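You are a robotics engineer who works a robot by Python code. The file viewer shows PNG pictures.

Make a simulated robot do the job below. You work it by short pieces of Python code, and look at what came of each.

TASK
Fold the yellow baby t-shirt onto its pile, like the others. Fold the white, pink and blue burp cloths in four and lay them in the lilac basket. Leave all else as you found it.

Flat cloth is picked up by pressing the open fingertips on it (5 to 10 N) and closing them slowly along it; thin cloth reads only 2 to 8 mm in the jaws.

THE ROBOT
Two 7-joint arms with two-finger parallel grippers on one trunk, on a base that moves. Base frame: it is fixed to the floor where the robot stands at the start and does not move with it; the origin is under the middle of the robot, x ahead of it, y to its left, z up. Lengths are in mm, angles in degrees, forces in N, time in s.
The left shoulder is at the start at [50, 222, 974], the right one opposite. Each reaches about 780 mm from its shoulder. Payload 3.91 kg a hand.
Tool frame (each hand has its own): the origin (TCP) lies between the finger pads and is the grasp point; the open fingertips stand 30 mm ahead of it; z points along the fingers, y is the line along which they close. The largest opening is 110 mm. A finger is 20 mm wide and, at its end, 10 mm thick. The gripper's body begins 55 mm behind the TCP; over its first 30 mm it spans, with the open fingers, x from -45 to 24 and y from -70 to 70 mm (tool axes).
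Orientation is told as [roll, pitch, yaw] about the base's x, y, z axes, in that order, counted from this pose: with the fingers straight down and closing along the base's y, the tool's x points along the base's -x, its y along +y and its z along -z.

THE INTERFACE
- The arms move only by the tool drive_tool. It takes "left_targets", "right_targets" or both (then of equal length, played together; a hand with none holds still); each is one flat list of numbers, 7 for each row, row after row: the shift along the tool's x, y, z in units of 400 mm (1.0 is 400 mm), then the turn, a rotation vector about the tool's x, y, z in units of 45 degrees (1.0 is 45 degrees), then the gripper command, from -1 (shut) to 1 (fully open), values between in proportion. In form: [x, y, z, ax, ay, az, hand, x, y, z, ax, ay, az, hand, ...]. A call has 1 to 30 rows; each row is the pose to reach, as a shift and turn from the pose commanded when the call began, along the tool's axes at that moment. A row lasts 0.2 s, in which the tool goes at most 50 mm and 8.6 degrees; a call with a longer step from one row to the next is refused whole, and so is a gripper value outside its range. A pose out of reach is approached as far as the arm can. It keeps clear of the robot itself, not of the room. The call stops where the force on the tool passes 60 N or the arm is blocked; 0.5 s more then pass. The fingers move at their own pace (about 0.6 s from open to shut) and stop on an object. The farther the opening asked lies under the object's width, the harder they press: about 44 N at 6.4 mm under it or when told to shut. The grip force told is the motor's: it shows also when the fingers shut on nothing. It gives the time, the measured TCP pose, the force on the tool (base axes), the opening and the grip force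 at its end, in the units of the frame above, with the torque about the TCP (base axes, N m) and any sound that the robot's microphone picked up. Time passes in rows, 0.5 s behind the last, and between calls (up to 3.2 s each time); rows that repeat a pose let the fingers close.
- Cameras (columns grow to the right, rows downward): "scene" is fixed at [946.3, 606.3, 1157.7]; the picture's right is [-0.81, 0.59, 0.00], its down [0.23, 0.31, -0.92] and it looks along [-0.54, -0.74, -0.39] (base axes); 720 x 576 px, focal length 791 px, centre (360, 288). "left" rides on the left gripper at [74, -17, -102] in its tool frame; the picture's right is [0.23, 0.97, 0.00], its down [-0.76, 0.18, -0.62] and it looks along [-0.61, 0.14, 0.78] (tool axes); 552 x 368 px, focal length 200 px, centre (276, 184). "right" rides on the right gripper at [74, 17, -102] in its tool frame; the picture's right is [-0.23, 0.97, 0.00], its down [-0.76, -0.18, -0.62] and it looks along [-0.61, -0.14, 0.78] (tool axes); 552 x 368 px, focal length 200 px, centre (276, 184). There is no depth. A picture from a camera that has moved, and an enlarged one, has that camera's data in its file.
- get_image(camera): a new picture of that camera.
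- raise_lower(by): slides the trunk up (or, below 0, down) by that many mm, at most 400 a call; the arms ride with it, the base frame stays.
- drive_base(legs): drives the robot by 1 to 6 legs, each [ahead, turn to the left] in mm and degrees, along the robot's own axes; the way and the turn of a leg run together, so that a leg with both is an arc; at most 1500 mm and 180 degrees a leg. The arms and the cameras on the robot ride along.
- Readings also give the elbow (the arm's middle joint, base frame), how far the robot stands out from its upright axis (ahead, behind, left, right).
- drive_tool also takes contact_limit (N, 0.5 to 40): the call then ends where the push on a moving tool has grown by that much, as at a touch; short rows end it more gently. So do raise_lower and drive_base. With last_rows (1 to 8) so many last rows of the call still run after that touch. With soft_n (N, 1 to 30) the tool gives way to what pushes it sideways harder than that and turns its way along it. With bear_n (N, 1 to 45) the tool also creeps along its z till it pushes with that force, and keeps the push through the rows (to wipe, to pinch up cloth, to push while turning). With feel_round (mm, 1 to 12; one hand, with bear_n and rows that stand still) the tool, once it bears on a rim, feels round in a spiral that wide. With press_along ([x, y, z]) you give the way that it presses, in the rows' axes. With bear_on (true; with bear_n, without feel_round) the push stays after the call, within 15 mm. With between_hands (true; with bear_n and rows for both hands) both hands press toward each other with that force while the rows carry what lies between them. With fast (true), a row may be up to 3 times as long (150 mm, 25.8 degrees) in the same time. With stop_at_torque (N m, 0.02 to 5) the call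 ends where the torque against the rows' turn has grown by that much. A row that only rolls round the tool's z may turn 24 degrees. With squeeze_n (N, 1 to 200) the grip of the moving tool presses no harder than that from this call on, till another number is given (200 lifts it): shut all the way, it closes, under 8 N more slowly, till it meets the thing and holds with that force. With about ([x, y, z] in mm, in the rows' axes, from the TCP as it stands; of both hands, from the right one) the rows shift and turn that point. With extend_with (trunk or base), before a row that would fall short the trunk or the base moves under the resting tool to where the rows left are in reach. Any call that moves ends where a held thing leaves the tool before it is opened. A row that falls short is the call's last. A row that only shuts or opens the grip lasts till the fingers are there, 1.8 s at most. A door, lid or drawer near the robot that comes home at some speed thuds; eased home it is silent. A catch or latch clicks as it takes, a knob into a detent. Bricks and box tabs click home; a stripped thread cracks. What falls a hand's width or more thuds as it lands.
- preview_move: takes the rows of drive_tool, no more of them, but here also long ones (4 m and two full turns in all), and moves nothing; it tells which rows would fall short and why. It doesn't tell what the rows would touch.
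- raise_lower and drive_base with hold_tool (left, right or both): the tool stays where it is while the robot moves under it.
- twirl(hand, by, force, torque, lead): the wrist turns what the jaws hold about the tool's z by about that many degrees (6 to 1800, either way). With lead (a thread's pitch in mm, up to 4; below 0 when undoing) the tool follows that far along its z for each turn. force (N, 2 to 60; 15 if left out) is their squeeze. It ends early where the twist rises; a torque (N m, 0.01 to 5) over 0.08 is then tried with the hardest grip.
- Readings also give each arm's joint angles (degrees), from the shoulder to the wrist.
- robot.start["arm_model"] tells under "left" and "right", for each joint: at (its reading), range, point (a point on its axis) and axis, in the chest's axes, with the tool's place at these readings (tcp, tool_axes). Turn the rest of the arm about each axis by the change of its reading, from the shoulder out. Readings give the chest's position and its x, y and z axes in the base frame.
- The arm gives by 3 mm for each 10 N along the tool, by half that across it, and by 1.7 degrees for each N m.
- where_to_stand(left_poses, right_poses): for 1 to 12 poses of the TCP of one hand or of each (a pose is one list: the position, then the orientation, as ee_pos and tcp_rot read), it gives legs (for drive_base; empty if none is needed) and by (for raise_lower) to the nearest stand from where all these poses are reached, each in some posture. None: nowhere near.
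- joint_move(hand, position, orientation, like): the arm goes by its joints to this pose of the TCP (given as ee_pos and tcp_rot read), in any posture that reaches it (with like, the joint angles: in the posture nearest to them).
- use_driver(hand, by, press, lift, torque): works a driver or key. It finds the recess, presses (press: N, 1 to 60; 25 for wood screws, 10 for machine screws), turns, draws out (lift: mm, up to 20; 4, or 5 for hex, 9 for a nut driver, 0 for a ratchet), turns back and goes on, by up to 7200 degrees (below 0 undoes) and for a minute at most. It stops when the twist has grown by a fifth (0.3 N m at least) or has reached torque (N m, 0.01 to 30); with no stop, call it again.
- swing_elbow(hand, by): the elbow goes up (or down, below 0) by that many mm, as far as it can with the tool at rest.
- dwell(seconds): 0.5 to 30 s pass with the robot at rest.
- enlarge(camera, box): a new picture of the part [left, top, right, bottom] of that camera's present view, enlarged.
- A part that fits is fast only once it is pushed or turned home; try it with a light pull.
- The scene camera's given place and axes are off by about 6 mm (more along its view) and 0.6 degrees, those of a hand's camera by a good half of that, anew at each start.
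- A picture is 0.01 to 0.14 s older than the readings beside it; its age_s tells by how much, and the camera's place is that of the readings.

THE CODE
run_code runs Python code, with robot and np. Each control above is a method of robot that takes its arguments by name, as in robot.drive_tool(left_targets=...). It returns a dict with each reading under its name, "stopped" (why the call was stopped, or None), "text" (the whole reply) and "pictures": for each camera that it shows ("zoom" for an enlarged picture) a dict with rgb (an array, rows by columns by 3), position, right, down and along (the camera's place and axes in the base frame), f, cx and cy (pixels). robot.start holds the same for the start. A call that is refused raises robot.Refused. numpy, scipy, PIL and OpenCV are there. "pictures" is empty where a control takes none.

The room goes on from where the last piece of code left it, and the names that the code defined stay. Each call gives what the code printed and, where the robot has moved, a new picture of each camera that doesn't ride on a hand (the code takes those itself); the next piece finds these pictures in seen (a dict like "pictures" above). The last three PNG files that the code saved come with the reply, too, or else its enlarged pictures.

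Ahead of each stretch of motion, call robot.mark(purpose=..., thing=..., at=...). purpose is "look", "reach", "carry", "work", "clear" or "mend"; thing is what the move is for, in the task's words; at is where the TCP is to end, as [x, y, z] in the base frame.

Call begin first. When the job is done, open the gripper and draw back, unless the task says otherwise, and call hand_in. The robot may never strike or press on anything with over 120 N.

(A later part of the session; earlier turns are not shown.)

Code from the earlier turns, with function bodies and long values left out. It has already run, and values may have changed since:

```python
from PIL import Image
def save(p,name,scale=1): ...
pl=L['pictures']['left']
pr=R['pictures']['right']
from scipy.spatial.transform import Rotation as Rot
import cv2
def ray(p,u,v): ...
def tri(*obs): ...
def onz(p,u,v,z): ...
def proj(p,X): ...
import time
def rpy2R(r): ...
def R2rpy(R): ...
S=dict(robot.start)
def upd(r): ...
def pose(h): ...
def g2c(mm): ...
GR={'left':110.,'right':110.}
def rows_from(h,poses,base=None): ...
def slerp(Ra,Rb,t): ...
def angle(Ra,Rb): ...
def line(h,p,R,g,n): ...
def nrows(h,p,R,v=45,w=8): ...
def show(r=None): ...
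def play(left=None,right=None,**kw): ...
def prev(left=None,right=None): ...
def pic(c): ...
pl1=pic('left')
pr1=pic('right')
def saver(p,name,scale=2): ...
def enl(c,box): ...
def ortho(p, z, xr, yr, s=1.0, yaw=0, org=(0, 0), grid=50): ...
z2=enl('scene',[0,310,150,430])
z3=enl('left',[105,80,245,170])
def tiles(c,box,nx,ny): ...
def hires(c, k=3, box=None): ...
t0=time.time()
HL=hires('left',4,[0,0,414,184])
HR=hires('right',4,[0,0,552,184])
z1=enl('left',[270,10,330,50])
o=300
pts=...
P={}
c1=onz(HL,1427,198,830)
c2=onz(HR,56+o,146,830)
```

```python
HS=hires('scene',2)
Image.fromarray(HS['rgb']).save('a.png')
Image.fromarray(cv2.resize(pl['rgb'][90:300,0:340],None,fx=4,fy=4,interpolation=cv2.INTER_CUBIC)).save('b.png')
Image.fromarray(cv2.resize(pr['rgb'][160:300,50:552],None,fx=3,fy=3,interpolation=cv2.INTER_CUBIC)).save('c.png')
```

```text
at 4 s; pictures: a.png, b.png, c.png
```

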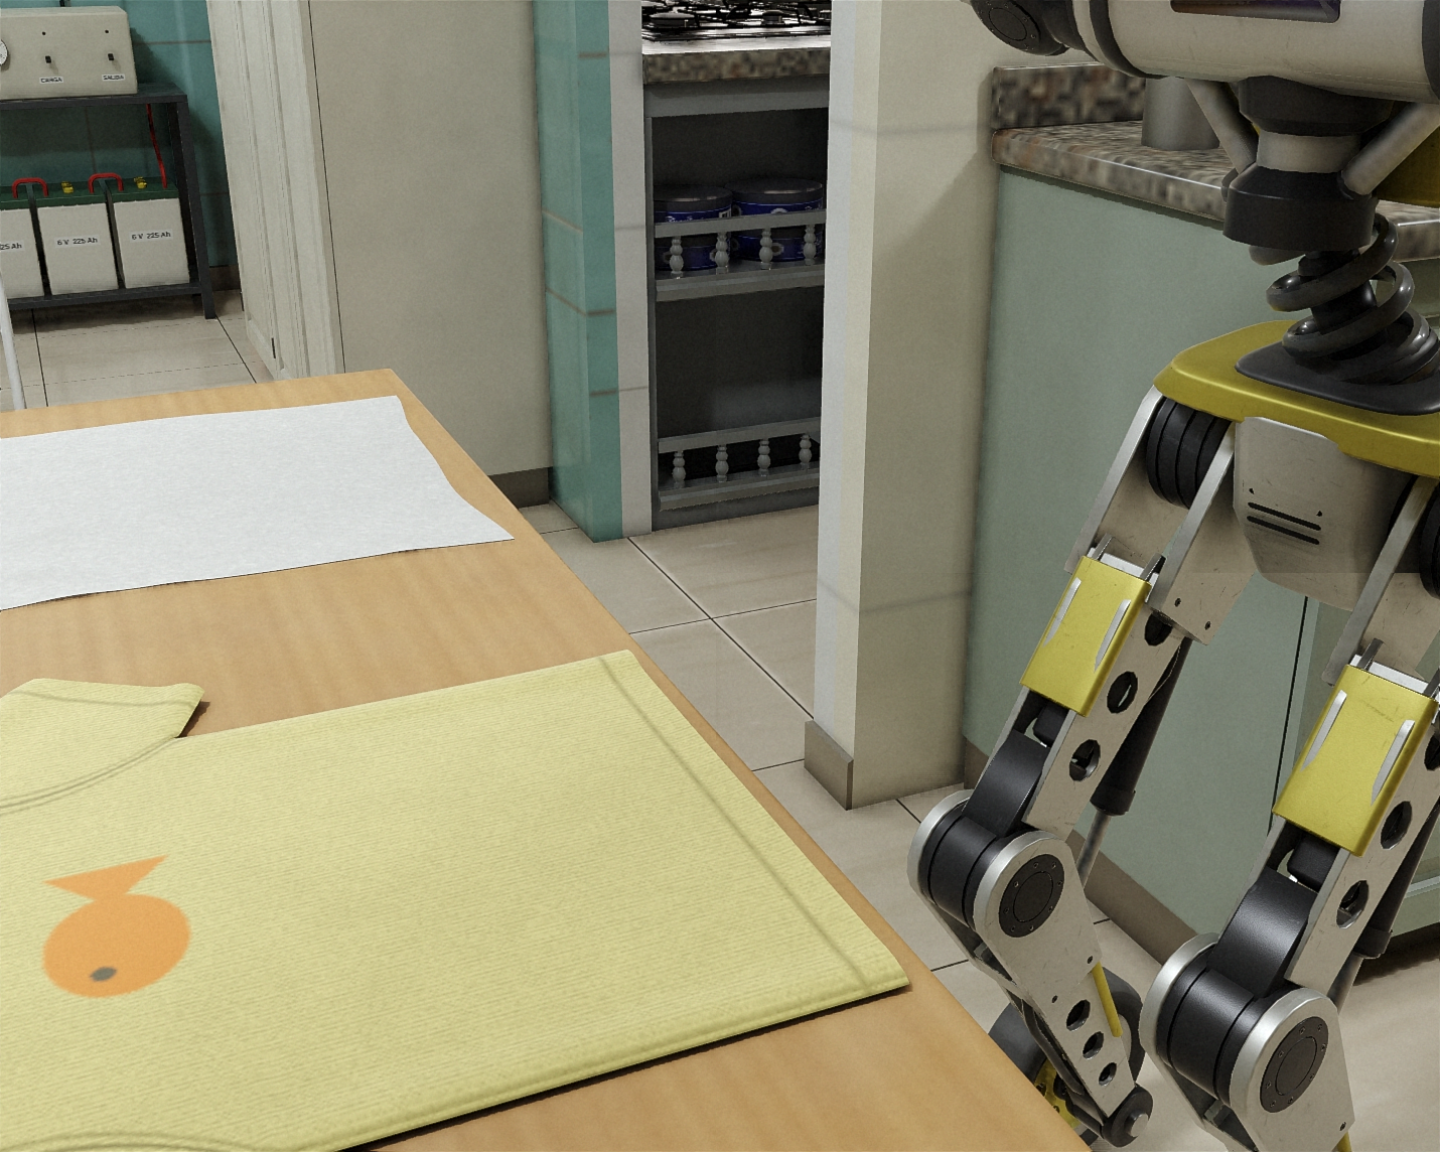

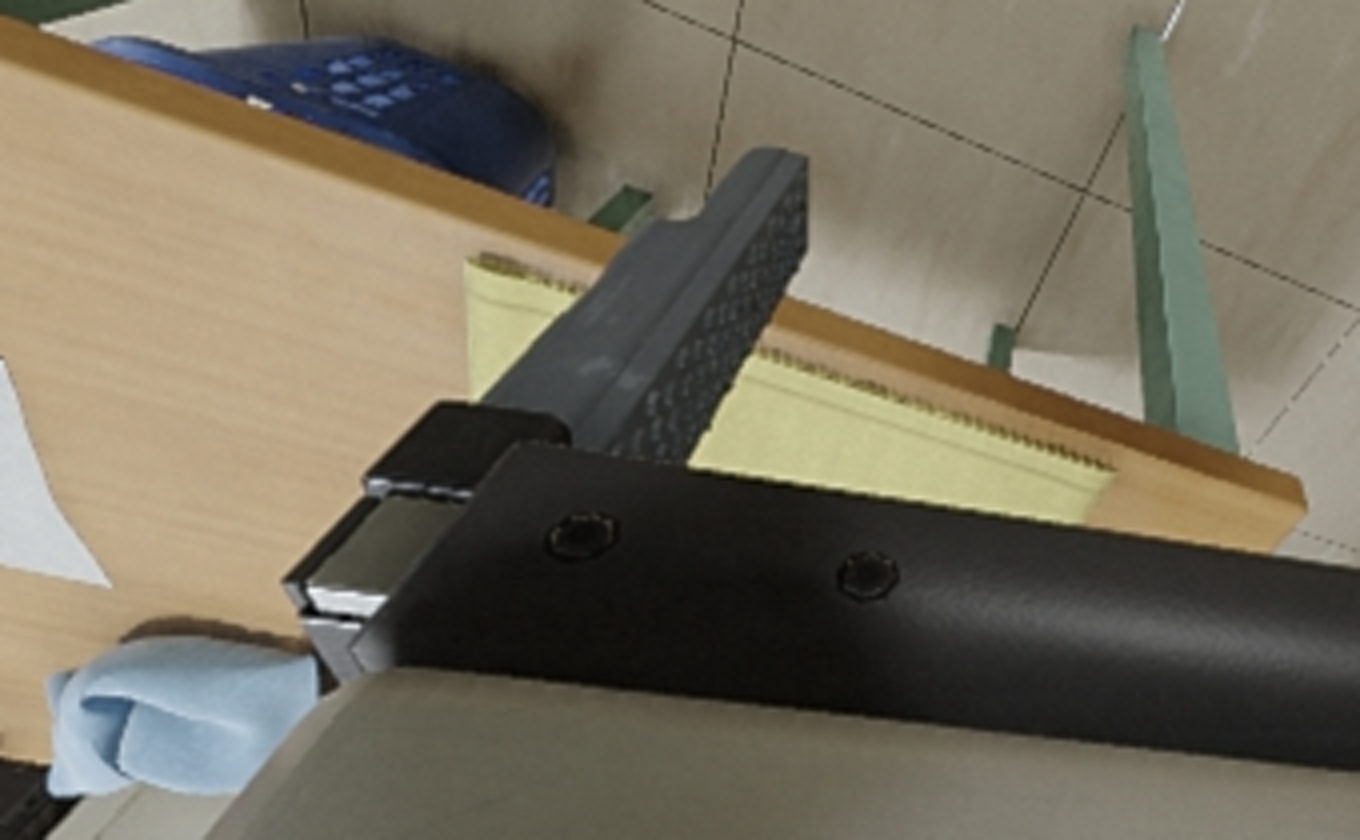

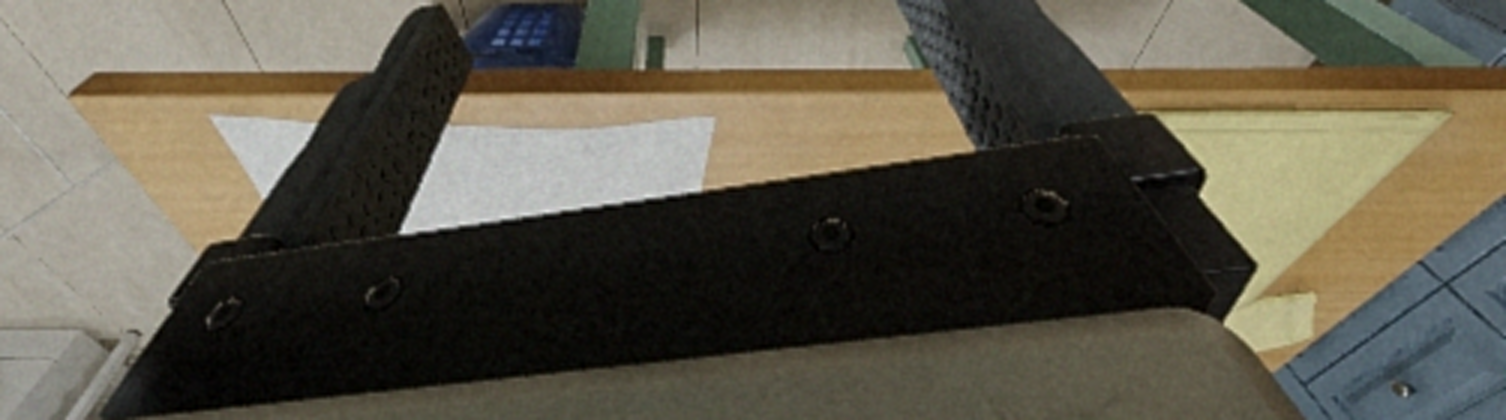

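```python
from scipy.optimize import least_squares
OBS={}
def add(k,cam,p,u,v,sig): OBS.setdefault(k,[]).append((cam,p,u,v,sig))
for k,(a,b) in pts.items():
    s=2 if k.startswith(('sleeve','armpit','eye','white','neck','blue')) else 5
    if k=='basket farR': s=25
    add(k,'left',HL,*a,s); add(k,'right',HR,*b,s)
for k,uv in {'hemR':(630,650),'hemL':(908,984),'armpitR':(178,738),'sleeveR tip low':(204,692),'eye':(103,974),'white nearL':(514,539),'white nearR':(396,396),'table nearR':(390,369),'tailfar':(44,882),'tailnear':(166,856)}.items(): add(k,'scene',HS,*uv,2.5)
for k,(u,v) in {'hemR':(466,260),'hemL':(1118,468),'white farL':(111,587),'table nearL':(1306,505),'blue c1':(316,657)}.items(): add(k,'left',pl,u/4,v/4+90,0.7)
for k,(u,v) in {'table nearR':(70,96),'white nearR':(209,116),'white nearL':(715,117),'hemL':(1453,112),'sleeveL low':(1315,293)}.items(): add(k,'right',pr,u/3+50,v/3+160,0.8)
for k,uv in {'table nearL':(1427,198),'hemL':(1251,152),'tailnear':(877,354),'tailfar':(873,398)}.items(): add(k,'left',HL,*uv,2)
for k,uv in {'white nearR':(527,145),'table nearR':(356,146),'tailnear':(1566,296),'tailfar':(1541,348)}.items(): add(k,'right',HR,*uv,2)
def corr(p,c):
    B=np.stack([p['right'],p['down'],p['along']],1)
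    U,_,Vt=np.linalg.svd(B); B=U@Vt
    B2=B@Rot.from_rotvec(np.radians(c[3:6])).as_matrix()
    q=dict(p); q['position']=np.array(p['position'])+B@c[:3]; q['right'],q['down'],q['along']=B2.T
    return q
cams=['left','right','scene']
def bundle(extra=None):
    keys=list(OBS)
    x0=np.concatenate([np.zeros(18)]+[tri(*[(p,u,v) for c,p,u,v,s in OBS[k]])[0] for k in keys])
    def res(x):
        C={c:x[6*i:6*i+6] for i,c in enumerate(cams)}; X=dict(zip(keys,x[18:].reshape(-1,3))); r=[]
        for k in keys:
            for c,p,u,v,s in OBS[k]: r+=list((proj(corr(p,C[c]),X[k])-[u,v])/s)
        for c in cams:
            m=1 if c=='scene' else 0.55
            r+=list(C[c]/(m*np.array([4,4,6,.4,.4,.4])))
        sh=[X[k][2] for k in('hemR','hemL','armpitR','armpitL','neckR','neckL','sleeveL top','sleeveR tip top')]
        wh=[X[k][2] for k in('white farL','white nearL','white nearR','table nearR','table nearL')]
        r+=list((np.array(sh)-np.mean(sh))/1.5)+list((np.array(wh)-np.mean(wh))/1.5)
        if extra: r+=extra(C,X)
        return np.array(r)
    o=least_squares(res,x0,loss='soft_l1'); x=o.x
    return {c:x[6*i:6*i+6] for i,c in enumerate(cams)},dict(zip(keys,x[18:].reshape(-1,3))),o
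CC,XX,o=bundle()
print(np.sqrt(np.mean(o.fun**2)),np.abs(o.fun).max())
for c in cams: print(c,CC[c].round(2))
for k in XX: print(k,XX[k].round(1))
```

```text
0.4966328097858681 1.9748211102901099
left [-3.37  0.43 -4.94  0.03 -0.05  0.19]
right [ 0.67 -1.32 -2.65 -0.02  0.3  -0.43]
scene [ 0.94  6.02 -8.82 -0.43 -0.06  0.01]
sleeveR tip top [826.9 -95.7 823.9]
sleeveR tip low [765.3 -36.1 824.8]
armpitR [787.7  -4.  823.2]
neckR [955.7  50.2 823.3]
neckL [976.7 142.5 823.2]
sleeveL top [917.1 329.6 823.8]
sleeveL low [839.2 299.9 825.2]
armpitL [846.8 262.9 823. ]
eye [862.8 142.9 823.8]
white farL [ 851.7 -198.9  820.8]
pile nearR [996.3 146.2 852.5]
pile nearL [1026.6  283.   853.9]
pile farR [1133.3  112.8  852.2]
pile eye [1080.9  229.8  855.5]
basket nearL [ 854.7 -317.4  890.2]
basket farL [1072.3 -369.1  891.2]
basket farR [1034.4 -606.2  885.7]
blue c1 [ 893.2 -111.3  825.7]
blue c2 [976.3 -89.5 822. ]
hemR [587.   41.9 825.1]
hemL [646.5 304.1 821.3]
white nearL [ 556.  -124.8  820.7]
white nearR [ 488.8 -419.4  820.9]
table nearR [ 457.9 -490.   819.9]
tailfar [864.1  75.8 824.1]
tailnear [822.2  85.5 824.1]
table nearL [652.4 402.7 820. ]
at 4 s; pictures: none, as the robot has not moved
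```

```python
ZT=820.; TY=-12.3; TO=np.array([458.,-490.])
RT=Rot.from_euler('z',TY,degrees=True).as_matrix()
def T(a,b,h=0): return RT@np.array([a,b,0.])+np.array([TO[0],TO[1],ZT+h])
def Ti(X): return (RT.T@(np.asarray(X,float)-np.array([TO[0],TO[1],ZT]))).round(1)
for k in XX: print(k,Ti(XX[k]))
def cpic(c): return corr(pic(c),CC[c])
def chi(c,k=3,box=None): return corr(hires(c,k,box),CC[c])
def top(p,h,ar,br,s=1.0,grid=50): return ortho(p,ZT+h,ar,br,s,TY,TO,grid)
cHL=corr(HL,CC['left']); cHR=corr(HR,CC['right']); cHS=corr(HS,CC['scene'])
Image.fromarray(top(cHL,3,(-30,650),(-30,950),1.4)).save('a.png')
Image.fromarray(top(cHR,1,(-30,650),(-30,950),1.4)).save('b.png')
def ony(p,u,v,y):
    o,d=ray(p,u,v); return (o+d*(y-o[1])/d[1]).round()
for n,(u,v,y) in {'hip front mid':(1280,420,0),'knee R front':(925,860,-110),'knee L front':(1160,1020,110),'thigh R top':(1110,565,-110),'thigh R low':(1052,700,-110),'thigh L top':(1385,680,110),'chest low':(1250,80,0)}.items(): print(n,ony(cHS,u,v,y))
print('legs',Ti(onz(corr(pr,CC['right']),531/2,178/2,0)),Ti(onz(corr(pr,CC['right']),757/2,185/2,0)),Ti(onz(corr(pl,CC['left']),345/2,88/2,0)),Ti(onz(corr(pl,CC['left']),572/2,200/2,0)))
print('robot',Ti([0,0,820]))
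```

```text
sleeveR tip top [276.4 463.8   3.9]
sleeveR tip low [203.6 508.9   4.8]
armpitR [218.6 545.1   3.2]
neckR [371.2 633.8   3.3]
neckL [372.  728.5   3.2]
sleeveL top [274.  898.6   3.8]
sleeveL low [204.2 853.    5.2]
armpitL [219.4 818.5   3. ]
eye [260.7 704.6   3.8]
white farL [322.7 368.3   0.8]
pile nearR [390.4 736.3  32.5]
pile nearL [390.8 876.4  33.9]
pile farR [531.4 732.8  32.2]
pile eye [455.3 836.   35.5]
basket nearL [350.8 253.1  70.2]
basket farL [574.4 249.   71.2]
basket farR [587.9   9.3  65.7]
blue c1 [344.5 462.8   5.7]
blue c2 [421.1 501.7   2. ]
hemR [ 12.7 547.2   5.1]
hemL [ 15.  816.    1.3]
white nearL [ 18.  377.7   0.7]
white nearR [15.  75.5  0.9]
table nearR [-0.1  0.  -0.1]
tailfar [276.2 639.3   4.1]
tailnear [233.2 639.8   4.1]
table nearL [-2.000e-01  9.136e+02  0.000e+00]
hip front mid [ 25.   0. 823.]
knee R front [ 231. -110.  487.]
knee L front [227. 110. 480.]
thigh R top [  53. -110.  684.]
thigh R low [ 105. -110.  584.]
thigh L top [ 27. 110. 668.]
chest low [ 106.    0. 1053.]
legs [  26.5  302.5 -820. ] [  46.8  876.  -820. ] [  32.1  312.  -820. ] [  30.   877.6 -820. ]
robot [-551.9  381.2    0. ]
at 4 s; pictures: a.png, b.png
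```

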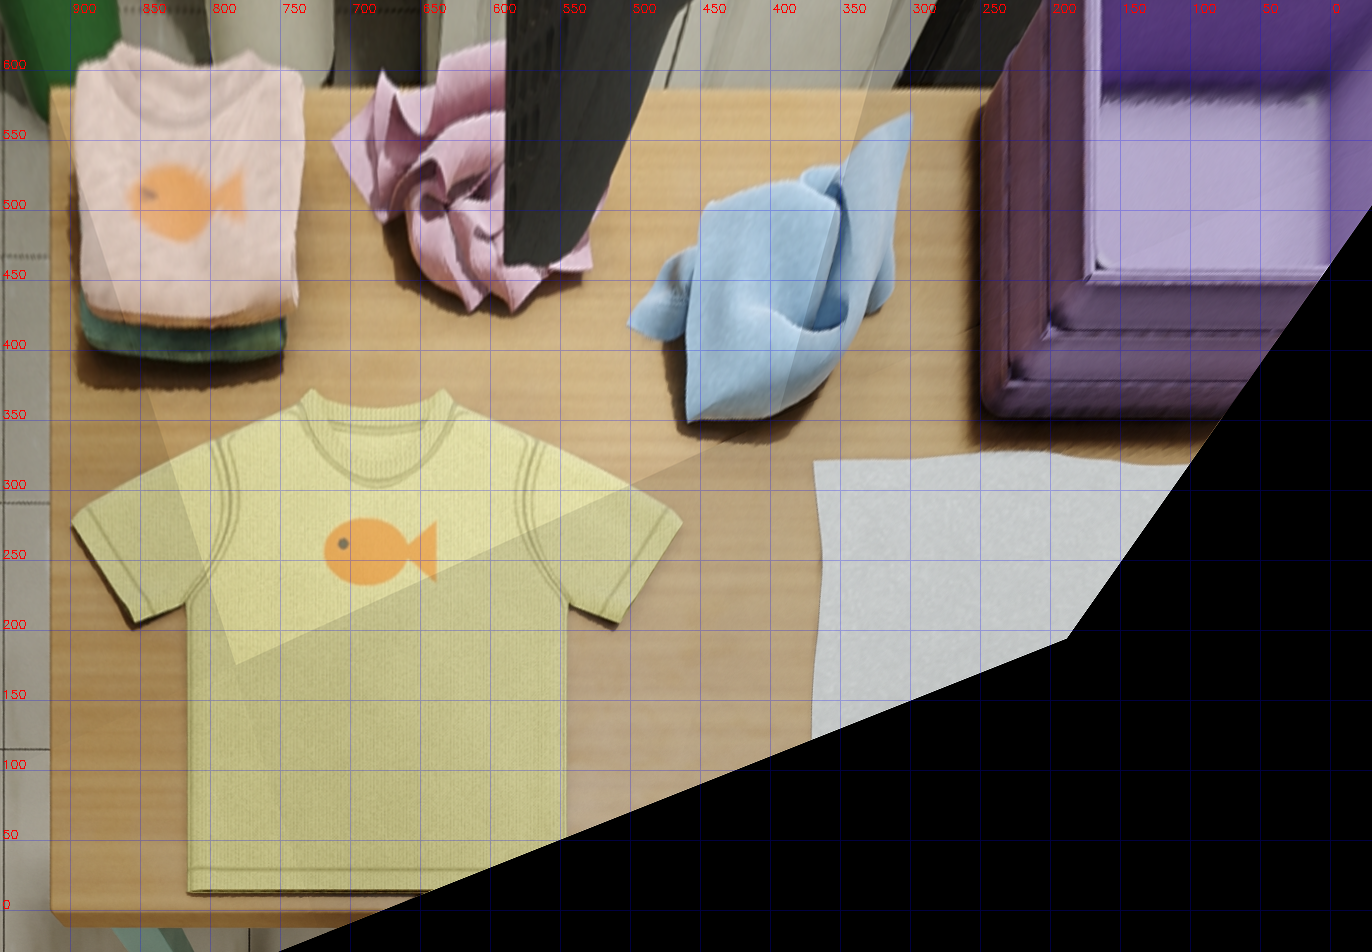

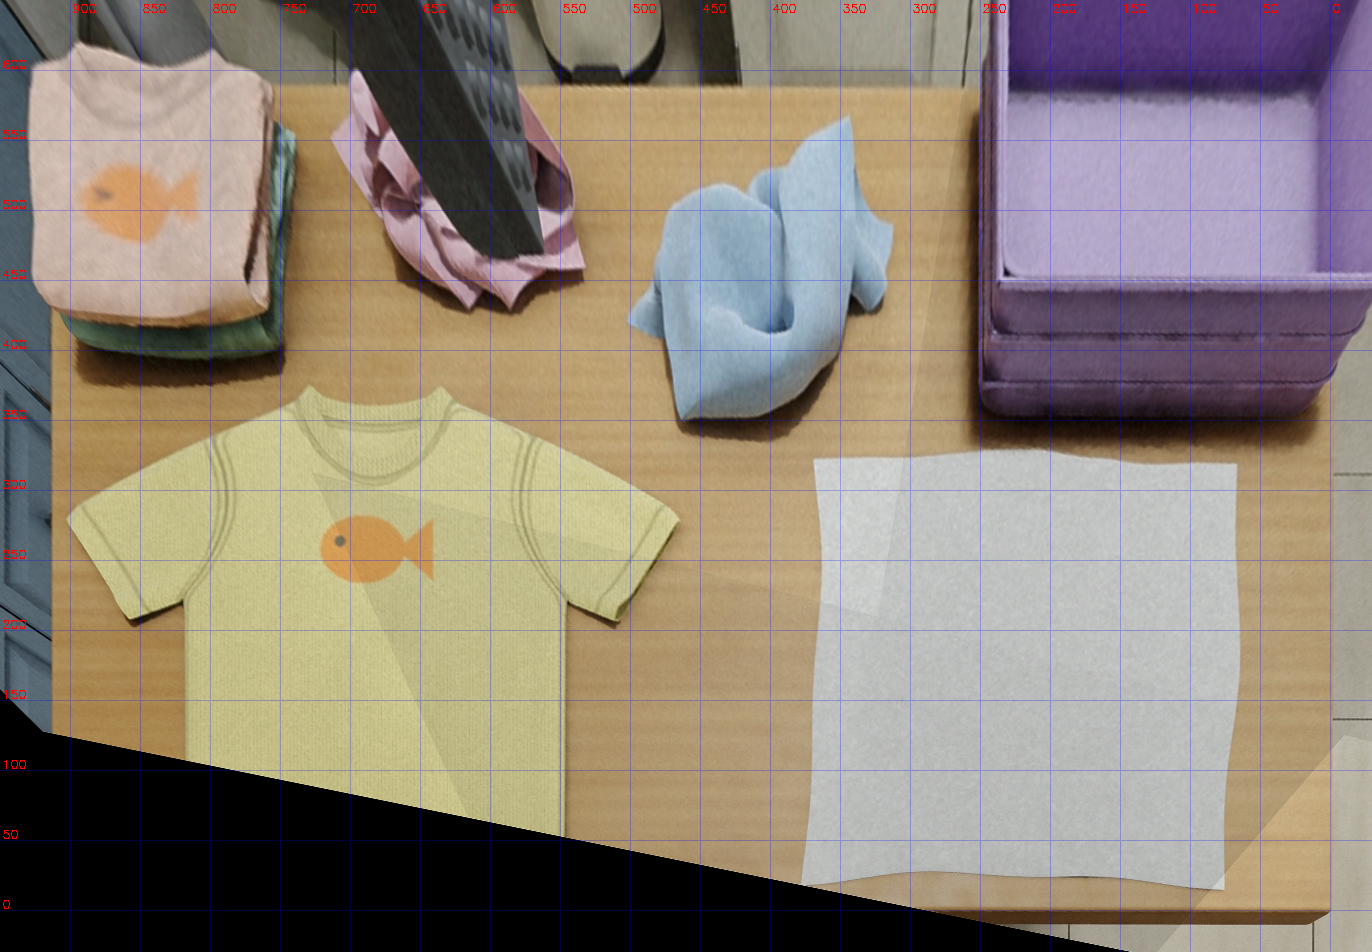

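```python
z1=enl('scene',[440,400,720,576]); save(z1,'a.png',1.6)
def TR(roll=0,pitch=0,yaw=0): return RT@rpy2R([roll,pitch,yaw])
def ps6(p,R): return [float(x) for x in list(p)+list(R2rpy(R))]
def stand(lp=None,rp=None):
    kw={}
    if lp: kw['left_poses']=[ps6(*q) for q in lp]
    if rp: kw['right_poses']=[ps6(*q) for q in rp]
    r=robot.where_to_stand(**kw)
    x,y,h=S['robot x, y, heading']
    if r.get('legs') is None: print('none',r['text']); return r
    for d,t in r['legs']:
        hm=np.radians(h+t/2); k=np.sinc(np.radians(t)/2/np.pi); x+=d*k*np.cos(hm); y+=d*k*np.sin(hm); h+=t
    print(r['legs'],r['by'],'-> table',Ti([x,y,ZT])[:2],round(h-TY,1)); return r
for a in (300,340,400,450,500,550):
    print(a); r=stand([(T(a,790,30),TR())],[(T(a,570,30),TR())])
print(r['text'])
for a in (400,450,500,550):
    print(a); r=stand([(T(a,870,60),TR(0,-30,0))],[(T(a,700,60),TR(0,-30,0))])
```

```text
300
[[0.0, 21.8], [403.9, 0.0], [0.0, -21.8]] 0.0 -> table [-219.7  609.3] 12.2
340
[[0.0, 21.8], [403.9, 0.0], [0.0, -36.8]] -100.0 -> table [-219.7  609.3] -2.8
400
[[0.0, 31.6], [1144.8, 0.0], [0.0, -91.6]] -100.0 -> table [ 271.8 1175.8] -47.8
450
[[0.0, 31.6], [1144.8, 0.0], [0.0, -91.6]] -100.0 -> table [ 271.8 1175.8] -47.8
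500
[[0.0, 29.7], [1209.3, 0.0], [0.0, -89.7]] -100.0 -> table [ 345.6 1191.1] -47.8
550
[[0.0, 28.1], [1275.0, 0.0], [0.0, -88.1]] -100.0 -> table [ 417.9 1208.1] -47.8
legs: [[0.0, 28.1], [1275.0, 0.0], [0.0, -88.1]]
by: -100.0
400
[[0.0, 39.3], [1066.0, 0.0], [0.0, -99.3]] 0.0 -> table [ 109.1 1217.7] -47.8
450
[[0.0, 31.6], [1144.8, 0.0], [0.0, -91.6]] 0.0 -> table [ 271.8 1175.8] -47.8
500
[[0.0, 31.6], [1144.8, 0.0], [0.0, -91.6]] 0.0 -> table [ 271.8 1175.8] -47.8
550
[[0.0, 31.6], [1144.8, 0.0], [0.0, -91.6]] 0.0 -> table [ 271.8 1175.8] -47.8
at 4 s; pictures: scene, a.png
```

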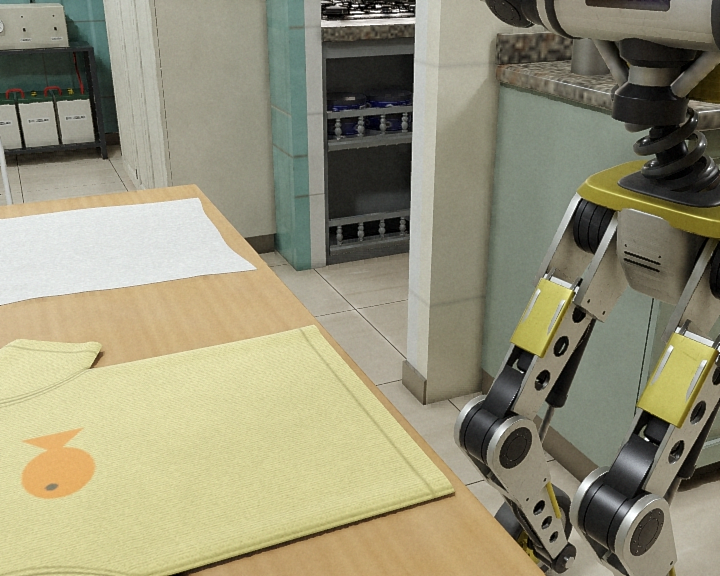

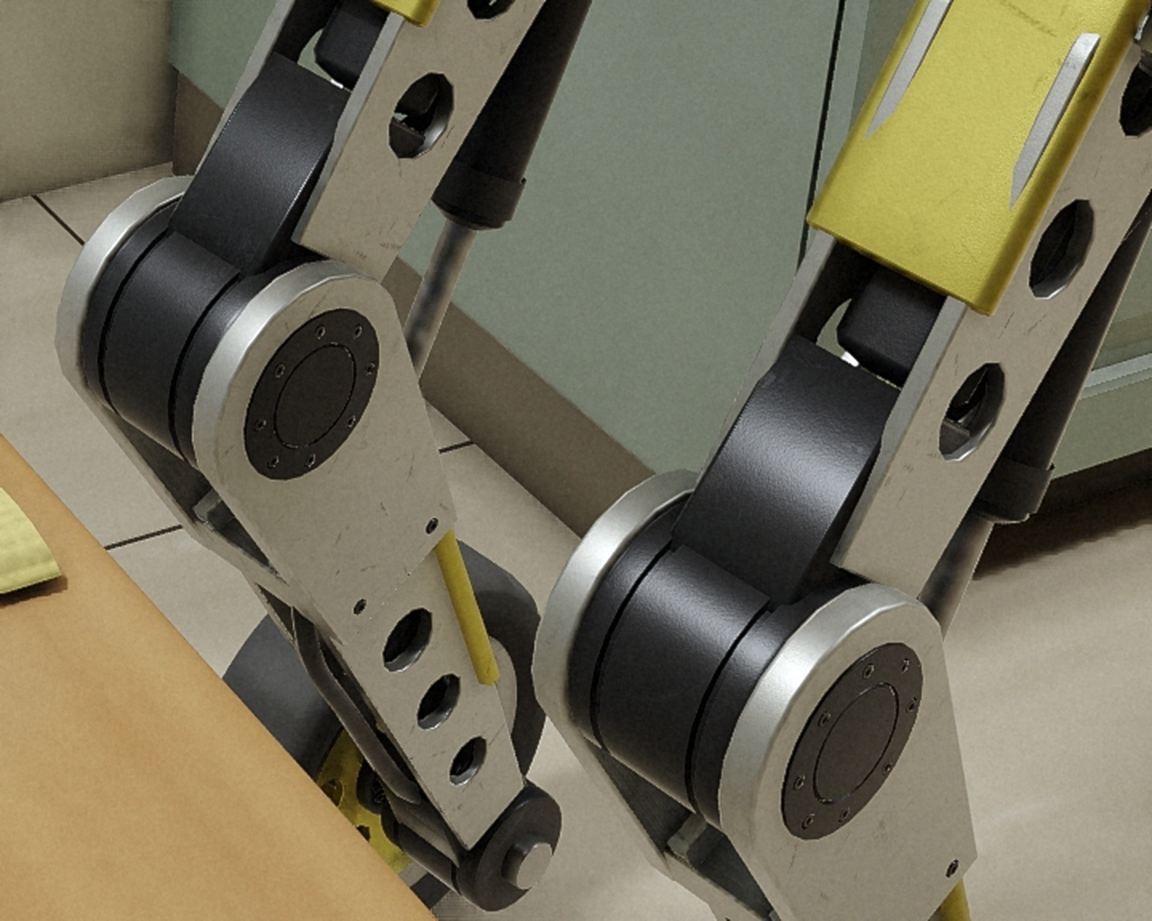

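```python
def onx(p,u,v,x):
    o,d=ray(p,u,v); return (o+d*(x-o[0])/d[0]).round()
print('hub',onx(cHS,1060,1090,0),'top',onx(cHS,1100,970,0))
def Rz(d): return Rot.from_euler('z',d,degrees=True).as_matrix()
def hyp(poses,a0,b0,h0,zc):
    # poses as they would stand to the chest at a thought stand, put before the chest as it is
    o=T(a0,b0,zc-ZT); Rh=Rz(TY+h0)
    c=np.array(S['chest position'],float); Rc=Rz(S['robot x, y, heading'][2])
    M=Rc@Rh.T
    return [(c+M@(p-o),M@R,g) for p,R,g in poses]
def PT(a,b,h,roll=0,pitch=0,yaw=0,g=0,tip=30):
    # pose by the fingertips' middle
    R=TR(roll,pitch,yaw); return (T(a,b,h)-R[:,2]*tip,R,g)
for st in [(-250,660,0,1104),(-250,660,0,1050),(-280,660,0,1104)]:
  for yaw in (0,80):
    print(st,yaw)
    def mk(s):
        b=681+s*115; y=-s*yaw
        return [PT(40,b,120,0,0,y),PT(35,b,0,0,0,y),PT(60,b,200,0,0,y),PT(60,b,370,0,0,y),PT(200,b,220,0,0,y),PT(350,b,10,0,0,y)]
    prev(hyp(mk(1),*st),hyp(mk(-1),*st))
```

```text
hub [   0. -146.  122.] top [   0. -116.  278.]
(-250, 660, 0, 1104) 0
every row is in reach
(-250, 660, 0, 1104) 80
right hand would fall short: row 4, 5, 6 (row 4: joint 6, 7 at its end (1 is at the shoulder); short by 29.0 mm and 0.0 degrees; another posture of the arm reaches the last pose; with extend_with the robot looks for a place from which the rows are in reach)
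(-250, 660, 0, 1050) 0
every row is in reach
(-250, 660, 0, 1050) 80
right hand would fall short: row 4, 5, 6 (row 4: joint 6, 7 at its end (1 is at the shoulder); short by 83.0 mm and 0.0 degrees; another posture of the arm reaches the last pose; with extend_with the robot looks for a place from which the rows are in reach)
(-280, 660, 0, 1104) 0
right hand would fall short: row 6 (row 6: the arm is stretched; short by 14.0 mm and 0.0 degrees; no clear posture reaches the last pose from here; it does with the base 100.0 mm ahead and 0.0 to the left; it does with the tool turned by [21.0, -21.0, 0.0] degrees about the base axes; with extend_with the robot looks for a place from which the rows are in reach)
(-280, 660, 0, 1104) 80
right hand would fall short: row 4, 5, 6 (row 4: joint 6, 7 at its end (1 is at the shoulder); short by 95.0 mm and 0.0 degrees; no clear posture reaches the last pose from here; it does with the base 100.0 mm ahead and 0.0 to the left; it does with the tool turned by [-5.0, -30.0, 0.0] degrees about the base axes; with extend_with the robot looks for a place from which the rows are in reach)
at 4 s; pictures: scene
```

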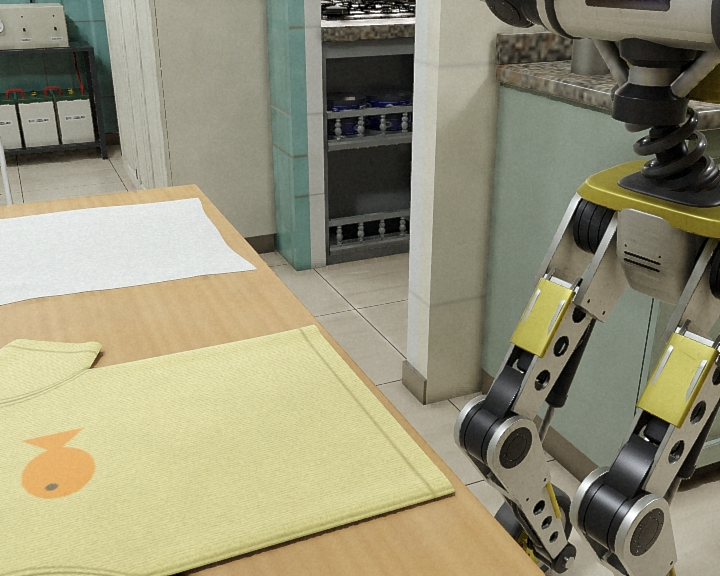

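```python
print('counter',Ti(onz(cHS,965,785,0)),Ti(onz(cHS,1215,985,0)),'pillar',Ti(onz(cHS,850,808,0)),Ti(onz(cHS,805,770,0)))
cpl=corr(pl,CC['left']); cpl1=corr(pl1,CC['left']); cpr1=corr(pr1,CC['right']); cpr=corr(pr,CC['right'])
print('shelf',Ti(onz(cpl,400,200,0)),Ti(onz(cpl,540,78,0)),Ti(onz(cpl1,456,72,0)),'blue cab',Ti(onz(cpl1,430,72,0)),Ti(onz(cpl1,315,163,0)))
print('rack',Ti(onz(cpr1,106,117,0)),Ti(onz(cpr1,2,41,0)),Ti(onz(cpr,32,139,0)),Ti(onz(cpr,29,211,0)))
print('far legs',Ti(onz(cpl,250,171,0)),Ti(onz(cpl,159,137,0)),'laundry basket',Ti(onz(cpr,228,161,0)),Ti(onz(cpl,138,128,0)))
def base_t():
    x,y,h=S['robot x, y, heading']; q=Ti([x,y,ZT]); return q[0],q[1],h-TY
def biarc(a1,b1,h1,rev=False):
    a0,b0,h0=base_t(); d=np.array([a1-a0,b1-b0])
    if rev: d=-d
    phi=np.degrees(np.arctan2(d[1],d[0])); m=2*phi-(h0+h1)/2
    u=lambda x:np.array([np.cos(np.radians(x)),np.sin(np.radians(x))])
    c=np.linalg.norm(d)/np.linalg.norm(u((h0+m)/2)+u((m+h1)/2))
    return [[float((-1 if rev else 1)*c/np.sinc(t/360)),float(t)] for t in (m-h0,h1-m)]
print(base_t(),biarc(-245,660,0))
```

```text
counter [-852.1 -446.8 -820. ] [-877.2   52.7 -820. ] pillar [-674.5 -458.3 -820. ] [-664.2 -575.6 -820. ]
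shelf [ 304.4 1967.9 -820. ] [-591.1 1955.8 -820. ] [ 308.5 1954.6 -820. ] blue cab [ 370.  1814.9 -820. ] [1805.2 1770.3 -820. ]
rack [  896.5 -1078.8  -820. ] [  294.3 -1072.   -820. ] [  290.3 -1081.3  -820. ] [  893.9 -1569.5  -820. ]
far legs [ 531.3  866.8 -820. ] [ 530.1  300.9 -820. ] laundry basket [ 449.2   47.6 -820. ] [ 522.4  188.1 -820. ]
(np.float64(-554.5), np.float64(383.5), 12.200000000000001) [[219.47557328132538, 65.25370028408521], [224.51368395049911, -77.45370028408522]]
at 4 s; pictures: none, as the robot has not moved
```

```python
def simlegs(legs,st=None):
    a,b,h=base_t() if st is None else st
    for d,t in legs:
        hm=np.radians(h+t/2); k=np.sinc(t/360); a+=d*k*np.cos(hm); b+=d*k*np.sin(hm); h+=t
    return np.array([a,b,h])
def scurve(a1,b1,h1,arc=80):
    a0,b0,h0=base_t()
    mk=lambda x:[[arc,x[0]-h0],[x[1],0],[arc,h1-x[0]]]
    o=least_squares(lambda x:simlegs(mk(x))[:2]-[a1,b1],[np.degrees(np.arctan2(b1-b0,a1-a0)),np.hypot(a1-a0,b1-b0)-2*arc])
    return [[float(round(d,1)),float(round(t,1))] for d,t in mk(o.x)]
legs=scurve(-245,660,0); print(legs,simlegs(legs))
robot.mark(purpose='reach',thing='yellow baby t-shirt',at=[float(x) for x in T(28,781,30)])
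r=upd(robot.drive_base(legs=legs)); show(r); print(base_t()); print(Ti(S['left_ee_pos']),Ti(S['right_ee_pos']))
```

```text
[[80.0, 37.6], [266.3, 0.0], [80.0, -49.8]] [-2.44964242e+02  6.59999126e+02  7.10542736e-15]
left [906.7, 349.5, 1210.9] [-0.2, -29.9, -17.4] F [0.3, 0.3, -3.1] open 110.0 gf 0.0 J [140.7, 47.4, -109.7, 87.7, 106.2, -85.1, 33.1] elb [642.0, 581.0, 1266.0]
right [769.3, -40.6, 1210.6] [0.1, -29.7, -22.8] F [1.3, -1.4, 1.6] open 110.0 gf 0.0 J [136.1, 35.0, -96.2, 96.6, -78.4, 96.3, -110.1] elb [504.0, -213.0, 1286.0]
t 9.9 base [361.9, 202.0, -12.4] chest [362.3, 203.7, 1103.9] out [530.0, 290.0, 500.0, 440.0]
(np.float64(-241.3), np.float64(655.6), -0.09999999999999964)
[259.6 915.8 390.9] [208.4 505.4 390.6]
at 10 s; pictures: scene
```

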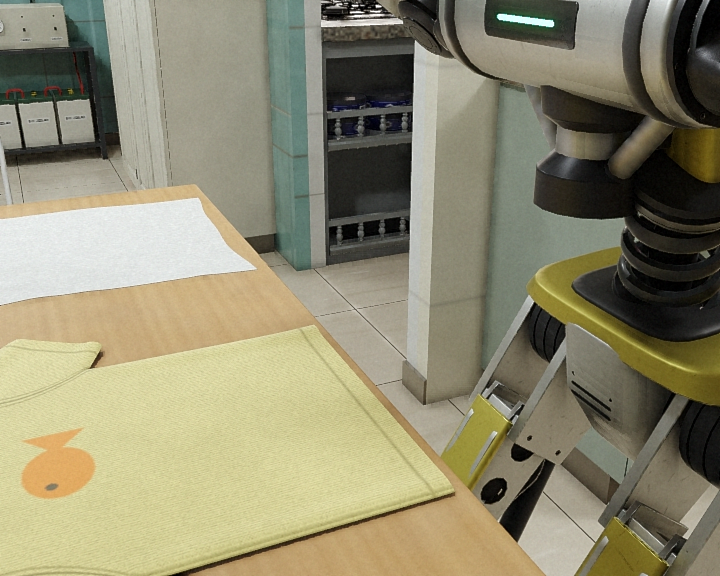

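```python
A=chi('left',4,[0,0,414,184]); B=chi('right',4,[138,0,552,184])
Image.fromarray(top(A,3,(280,650),(250,950),1.8)).save('a.png')
Image.fromarray(top(B,3,(280,650),(250,950),1.8)).save('b.png')
Image.fromarray(np.vstack([top(A,33,(360,600),(700,920),3),top(B,33,(360,600),(700,920),3)])).save('c.png')
A2,B2=A,B
```

```text
at 10 s; pictures: a.png, b.png, c.png
```

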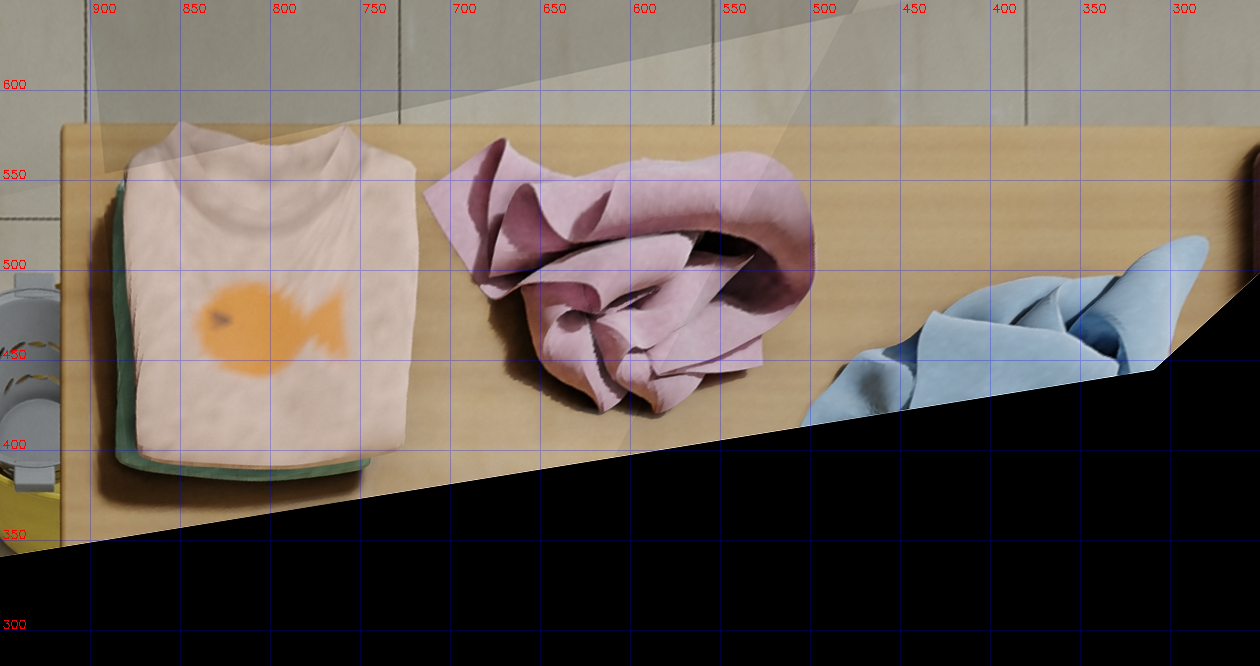

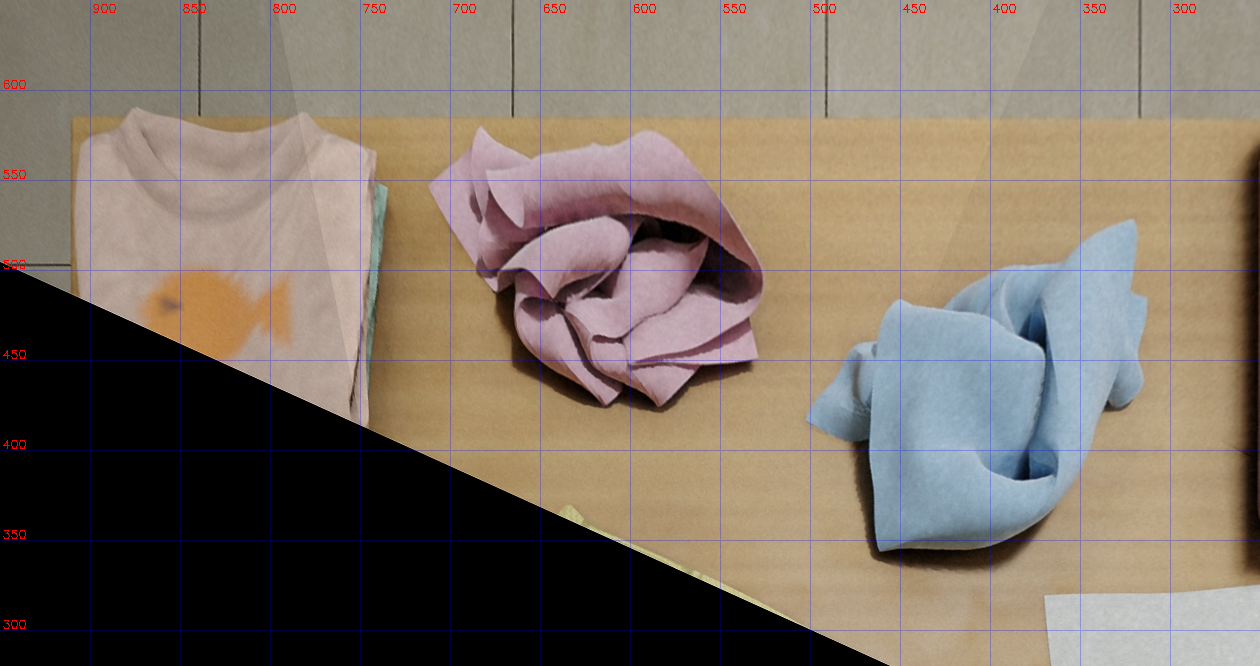

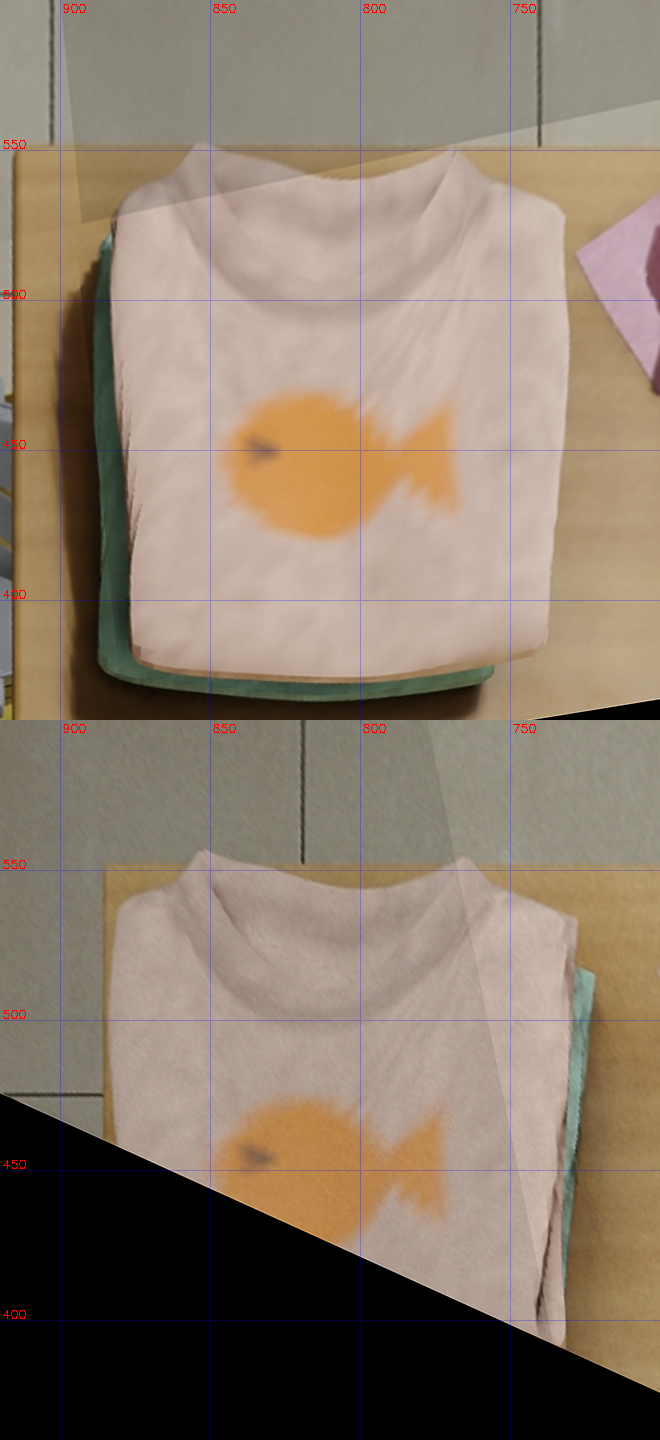

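```python
from scipy.interpolate import CubicSpline, PchipInterpolator
from scipy.spatial.transform import RotationSpline, Slerp
def path2(ways,v=40,w=7.5,ease=True,hold=0,nmax=30):
    # ways: {hand:[(p,R,g),...]} of equal length; one smooth curve through them from where the hands are
    hs=list(ways); W={h:[(*pose(h),GR[h])]+list(ways[h]) for h in hs}; m=len(W[hs[0]])
    seg=[max(max(np.linalg.norm(W[h][i+1][0]-W[h][i][0])/v,angle(W[h][i][1],W[h][i+1][1])/w,0.05) for h in hs) for i in range(m-1)]
    u=np.concatenate([[0],np.cumsum(seg)]); n=max(1,int(np.ceil(u[-1]*(1.2 if ease else 1))))
    while True:
        t=np.arange(1,n+1)/n; s=(0.6*t+0.4*(3*t*t-2*t**3) if ease else t)*u[-1]; s=np.clip(s,0,u[-1]); out={}; ok=True
        for h in hs:
            Pp=PchipInterpolator(u,np.array([RT.T@q[0] for q in W[h]]))(s)@RT.T
            Rr=Slerp(u,Rot.from_matrix([q[1] for q in W[h]]))(s).as_matrix(); G=np.interp(s,u,[q[2] for q in W[h]])
            out[h]=list(zip(Pp,Rr,G)); al=[W[h][0]]+out[h]
            for i in range(n):
                if np.linalg.norm(al[i+1][0]-al[i][0])>48 or angle(al[i][1],al[i+1][1])>8.3: ok=False
        if ok: break
        n+=1
    for h in hs: out[h]+= [out[h][-1]]*hold
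    return out
def go(left=None,right=None,v=40,w=7.5,ease=True,hold=0,check=True,dry=False,**kw):
    ways={h:x for h,x in(('left',left),('right',right)) if x is not None}
    o=path2(ways,v,w,ease,hold); n=len(next(iter(o.values())))
    if check or dry:
        k=int(np.ceil(n/30)); idx=list(range(n-1,-1,-k))[::-1]
        a={h+'_targets':rows_from(h,[o[h][i] for i in idx]) for h in o}
        t=robot.preview_move(**a)['text']
        if dry or 'every row is in reach' not in t:
            print('PREVIEW (%d rows):'%n,t)
            if not dry: raise RuntimeError('not in reach')
            return
    k=int(np.ceil(n/30)); c=int(np.ceil(n/k))
    for i in range(0,n,c):
        r=play(**{h:o[h][i:i+c] for h in o},**kw)
        if r.get('stopped'): break
    return r
def tips(h):
    p,R=pose(h); return Ti(p+30*R[:,2])
def st():
    for h in('left','right'):
        print(h,'tip',tips(h),'rpy',R2rpy(RT.T@pose(h)[1]).round(1),'F',S[h+'_contact_force'],'open',S[h+'_opening'],'gf',S[h+'_gripper_force'],'J',np.round(S[h+'_joint angles']).astype(int).tolist())
    print('t',S['t'],'chest z',S['chest position'][2])
def mark(purpose,thing,q): robot.mark(purpose=purpose,thing=thing,at=[float(round(x,1)) for x in q[0]])
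SH='yellow baby t-shirt'
l=[PT(60,800,130,0,-5,0,60),PT(27,783.5,22,g=44)]; rr=[PT(55,570,130,0,-5,0,60),PT(26,579.5,22,g=44)]
mark('reach',SH,l[-1]); r=go(l,rr); st()
saver(cpic('left'),'a.png',2); saver(cpic('right'),'b.png',2)
```

```text
left tip [ 27.4 783.7  21.2] rpy [ 0.  -0.2  0.1] F [-0.5, 1.4, 0.4] open 44.0 gf 0.2 J [116, 34, -127, 139, 88, -60, 99]
right tip [ 26.  579.2  21.7] rpy [-0.  -0.1 -0.1] F [1.9, -0.4, 1.7] open 44.0 gf 0.0 J [105, 27, -114, 134, -92, 69, -75]
t 13.1 chest z 1103.8
at 13 s; pictures: scene, a.png, b.png
```

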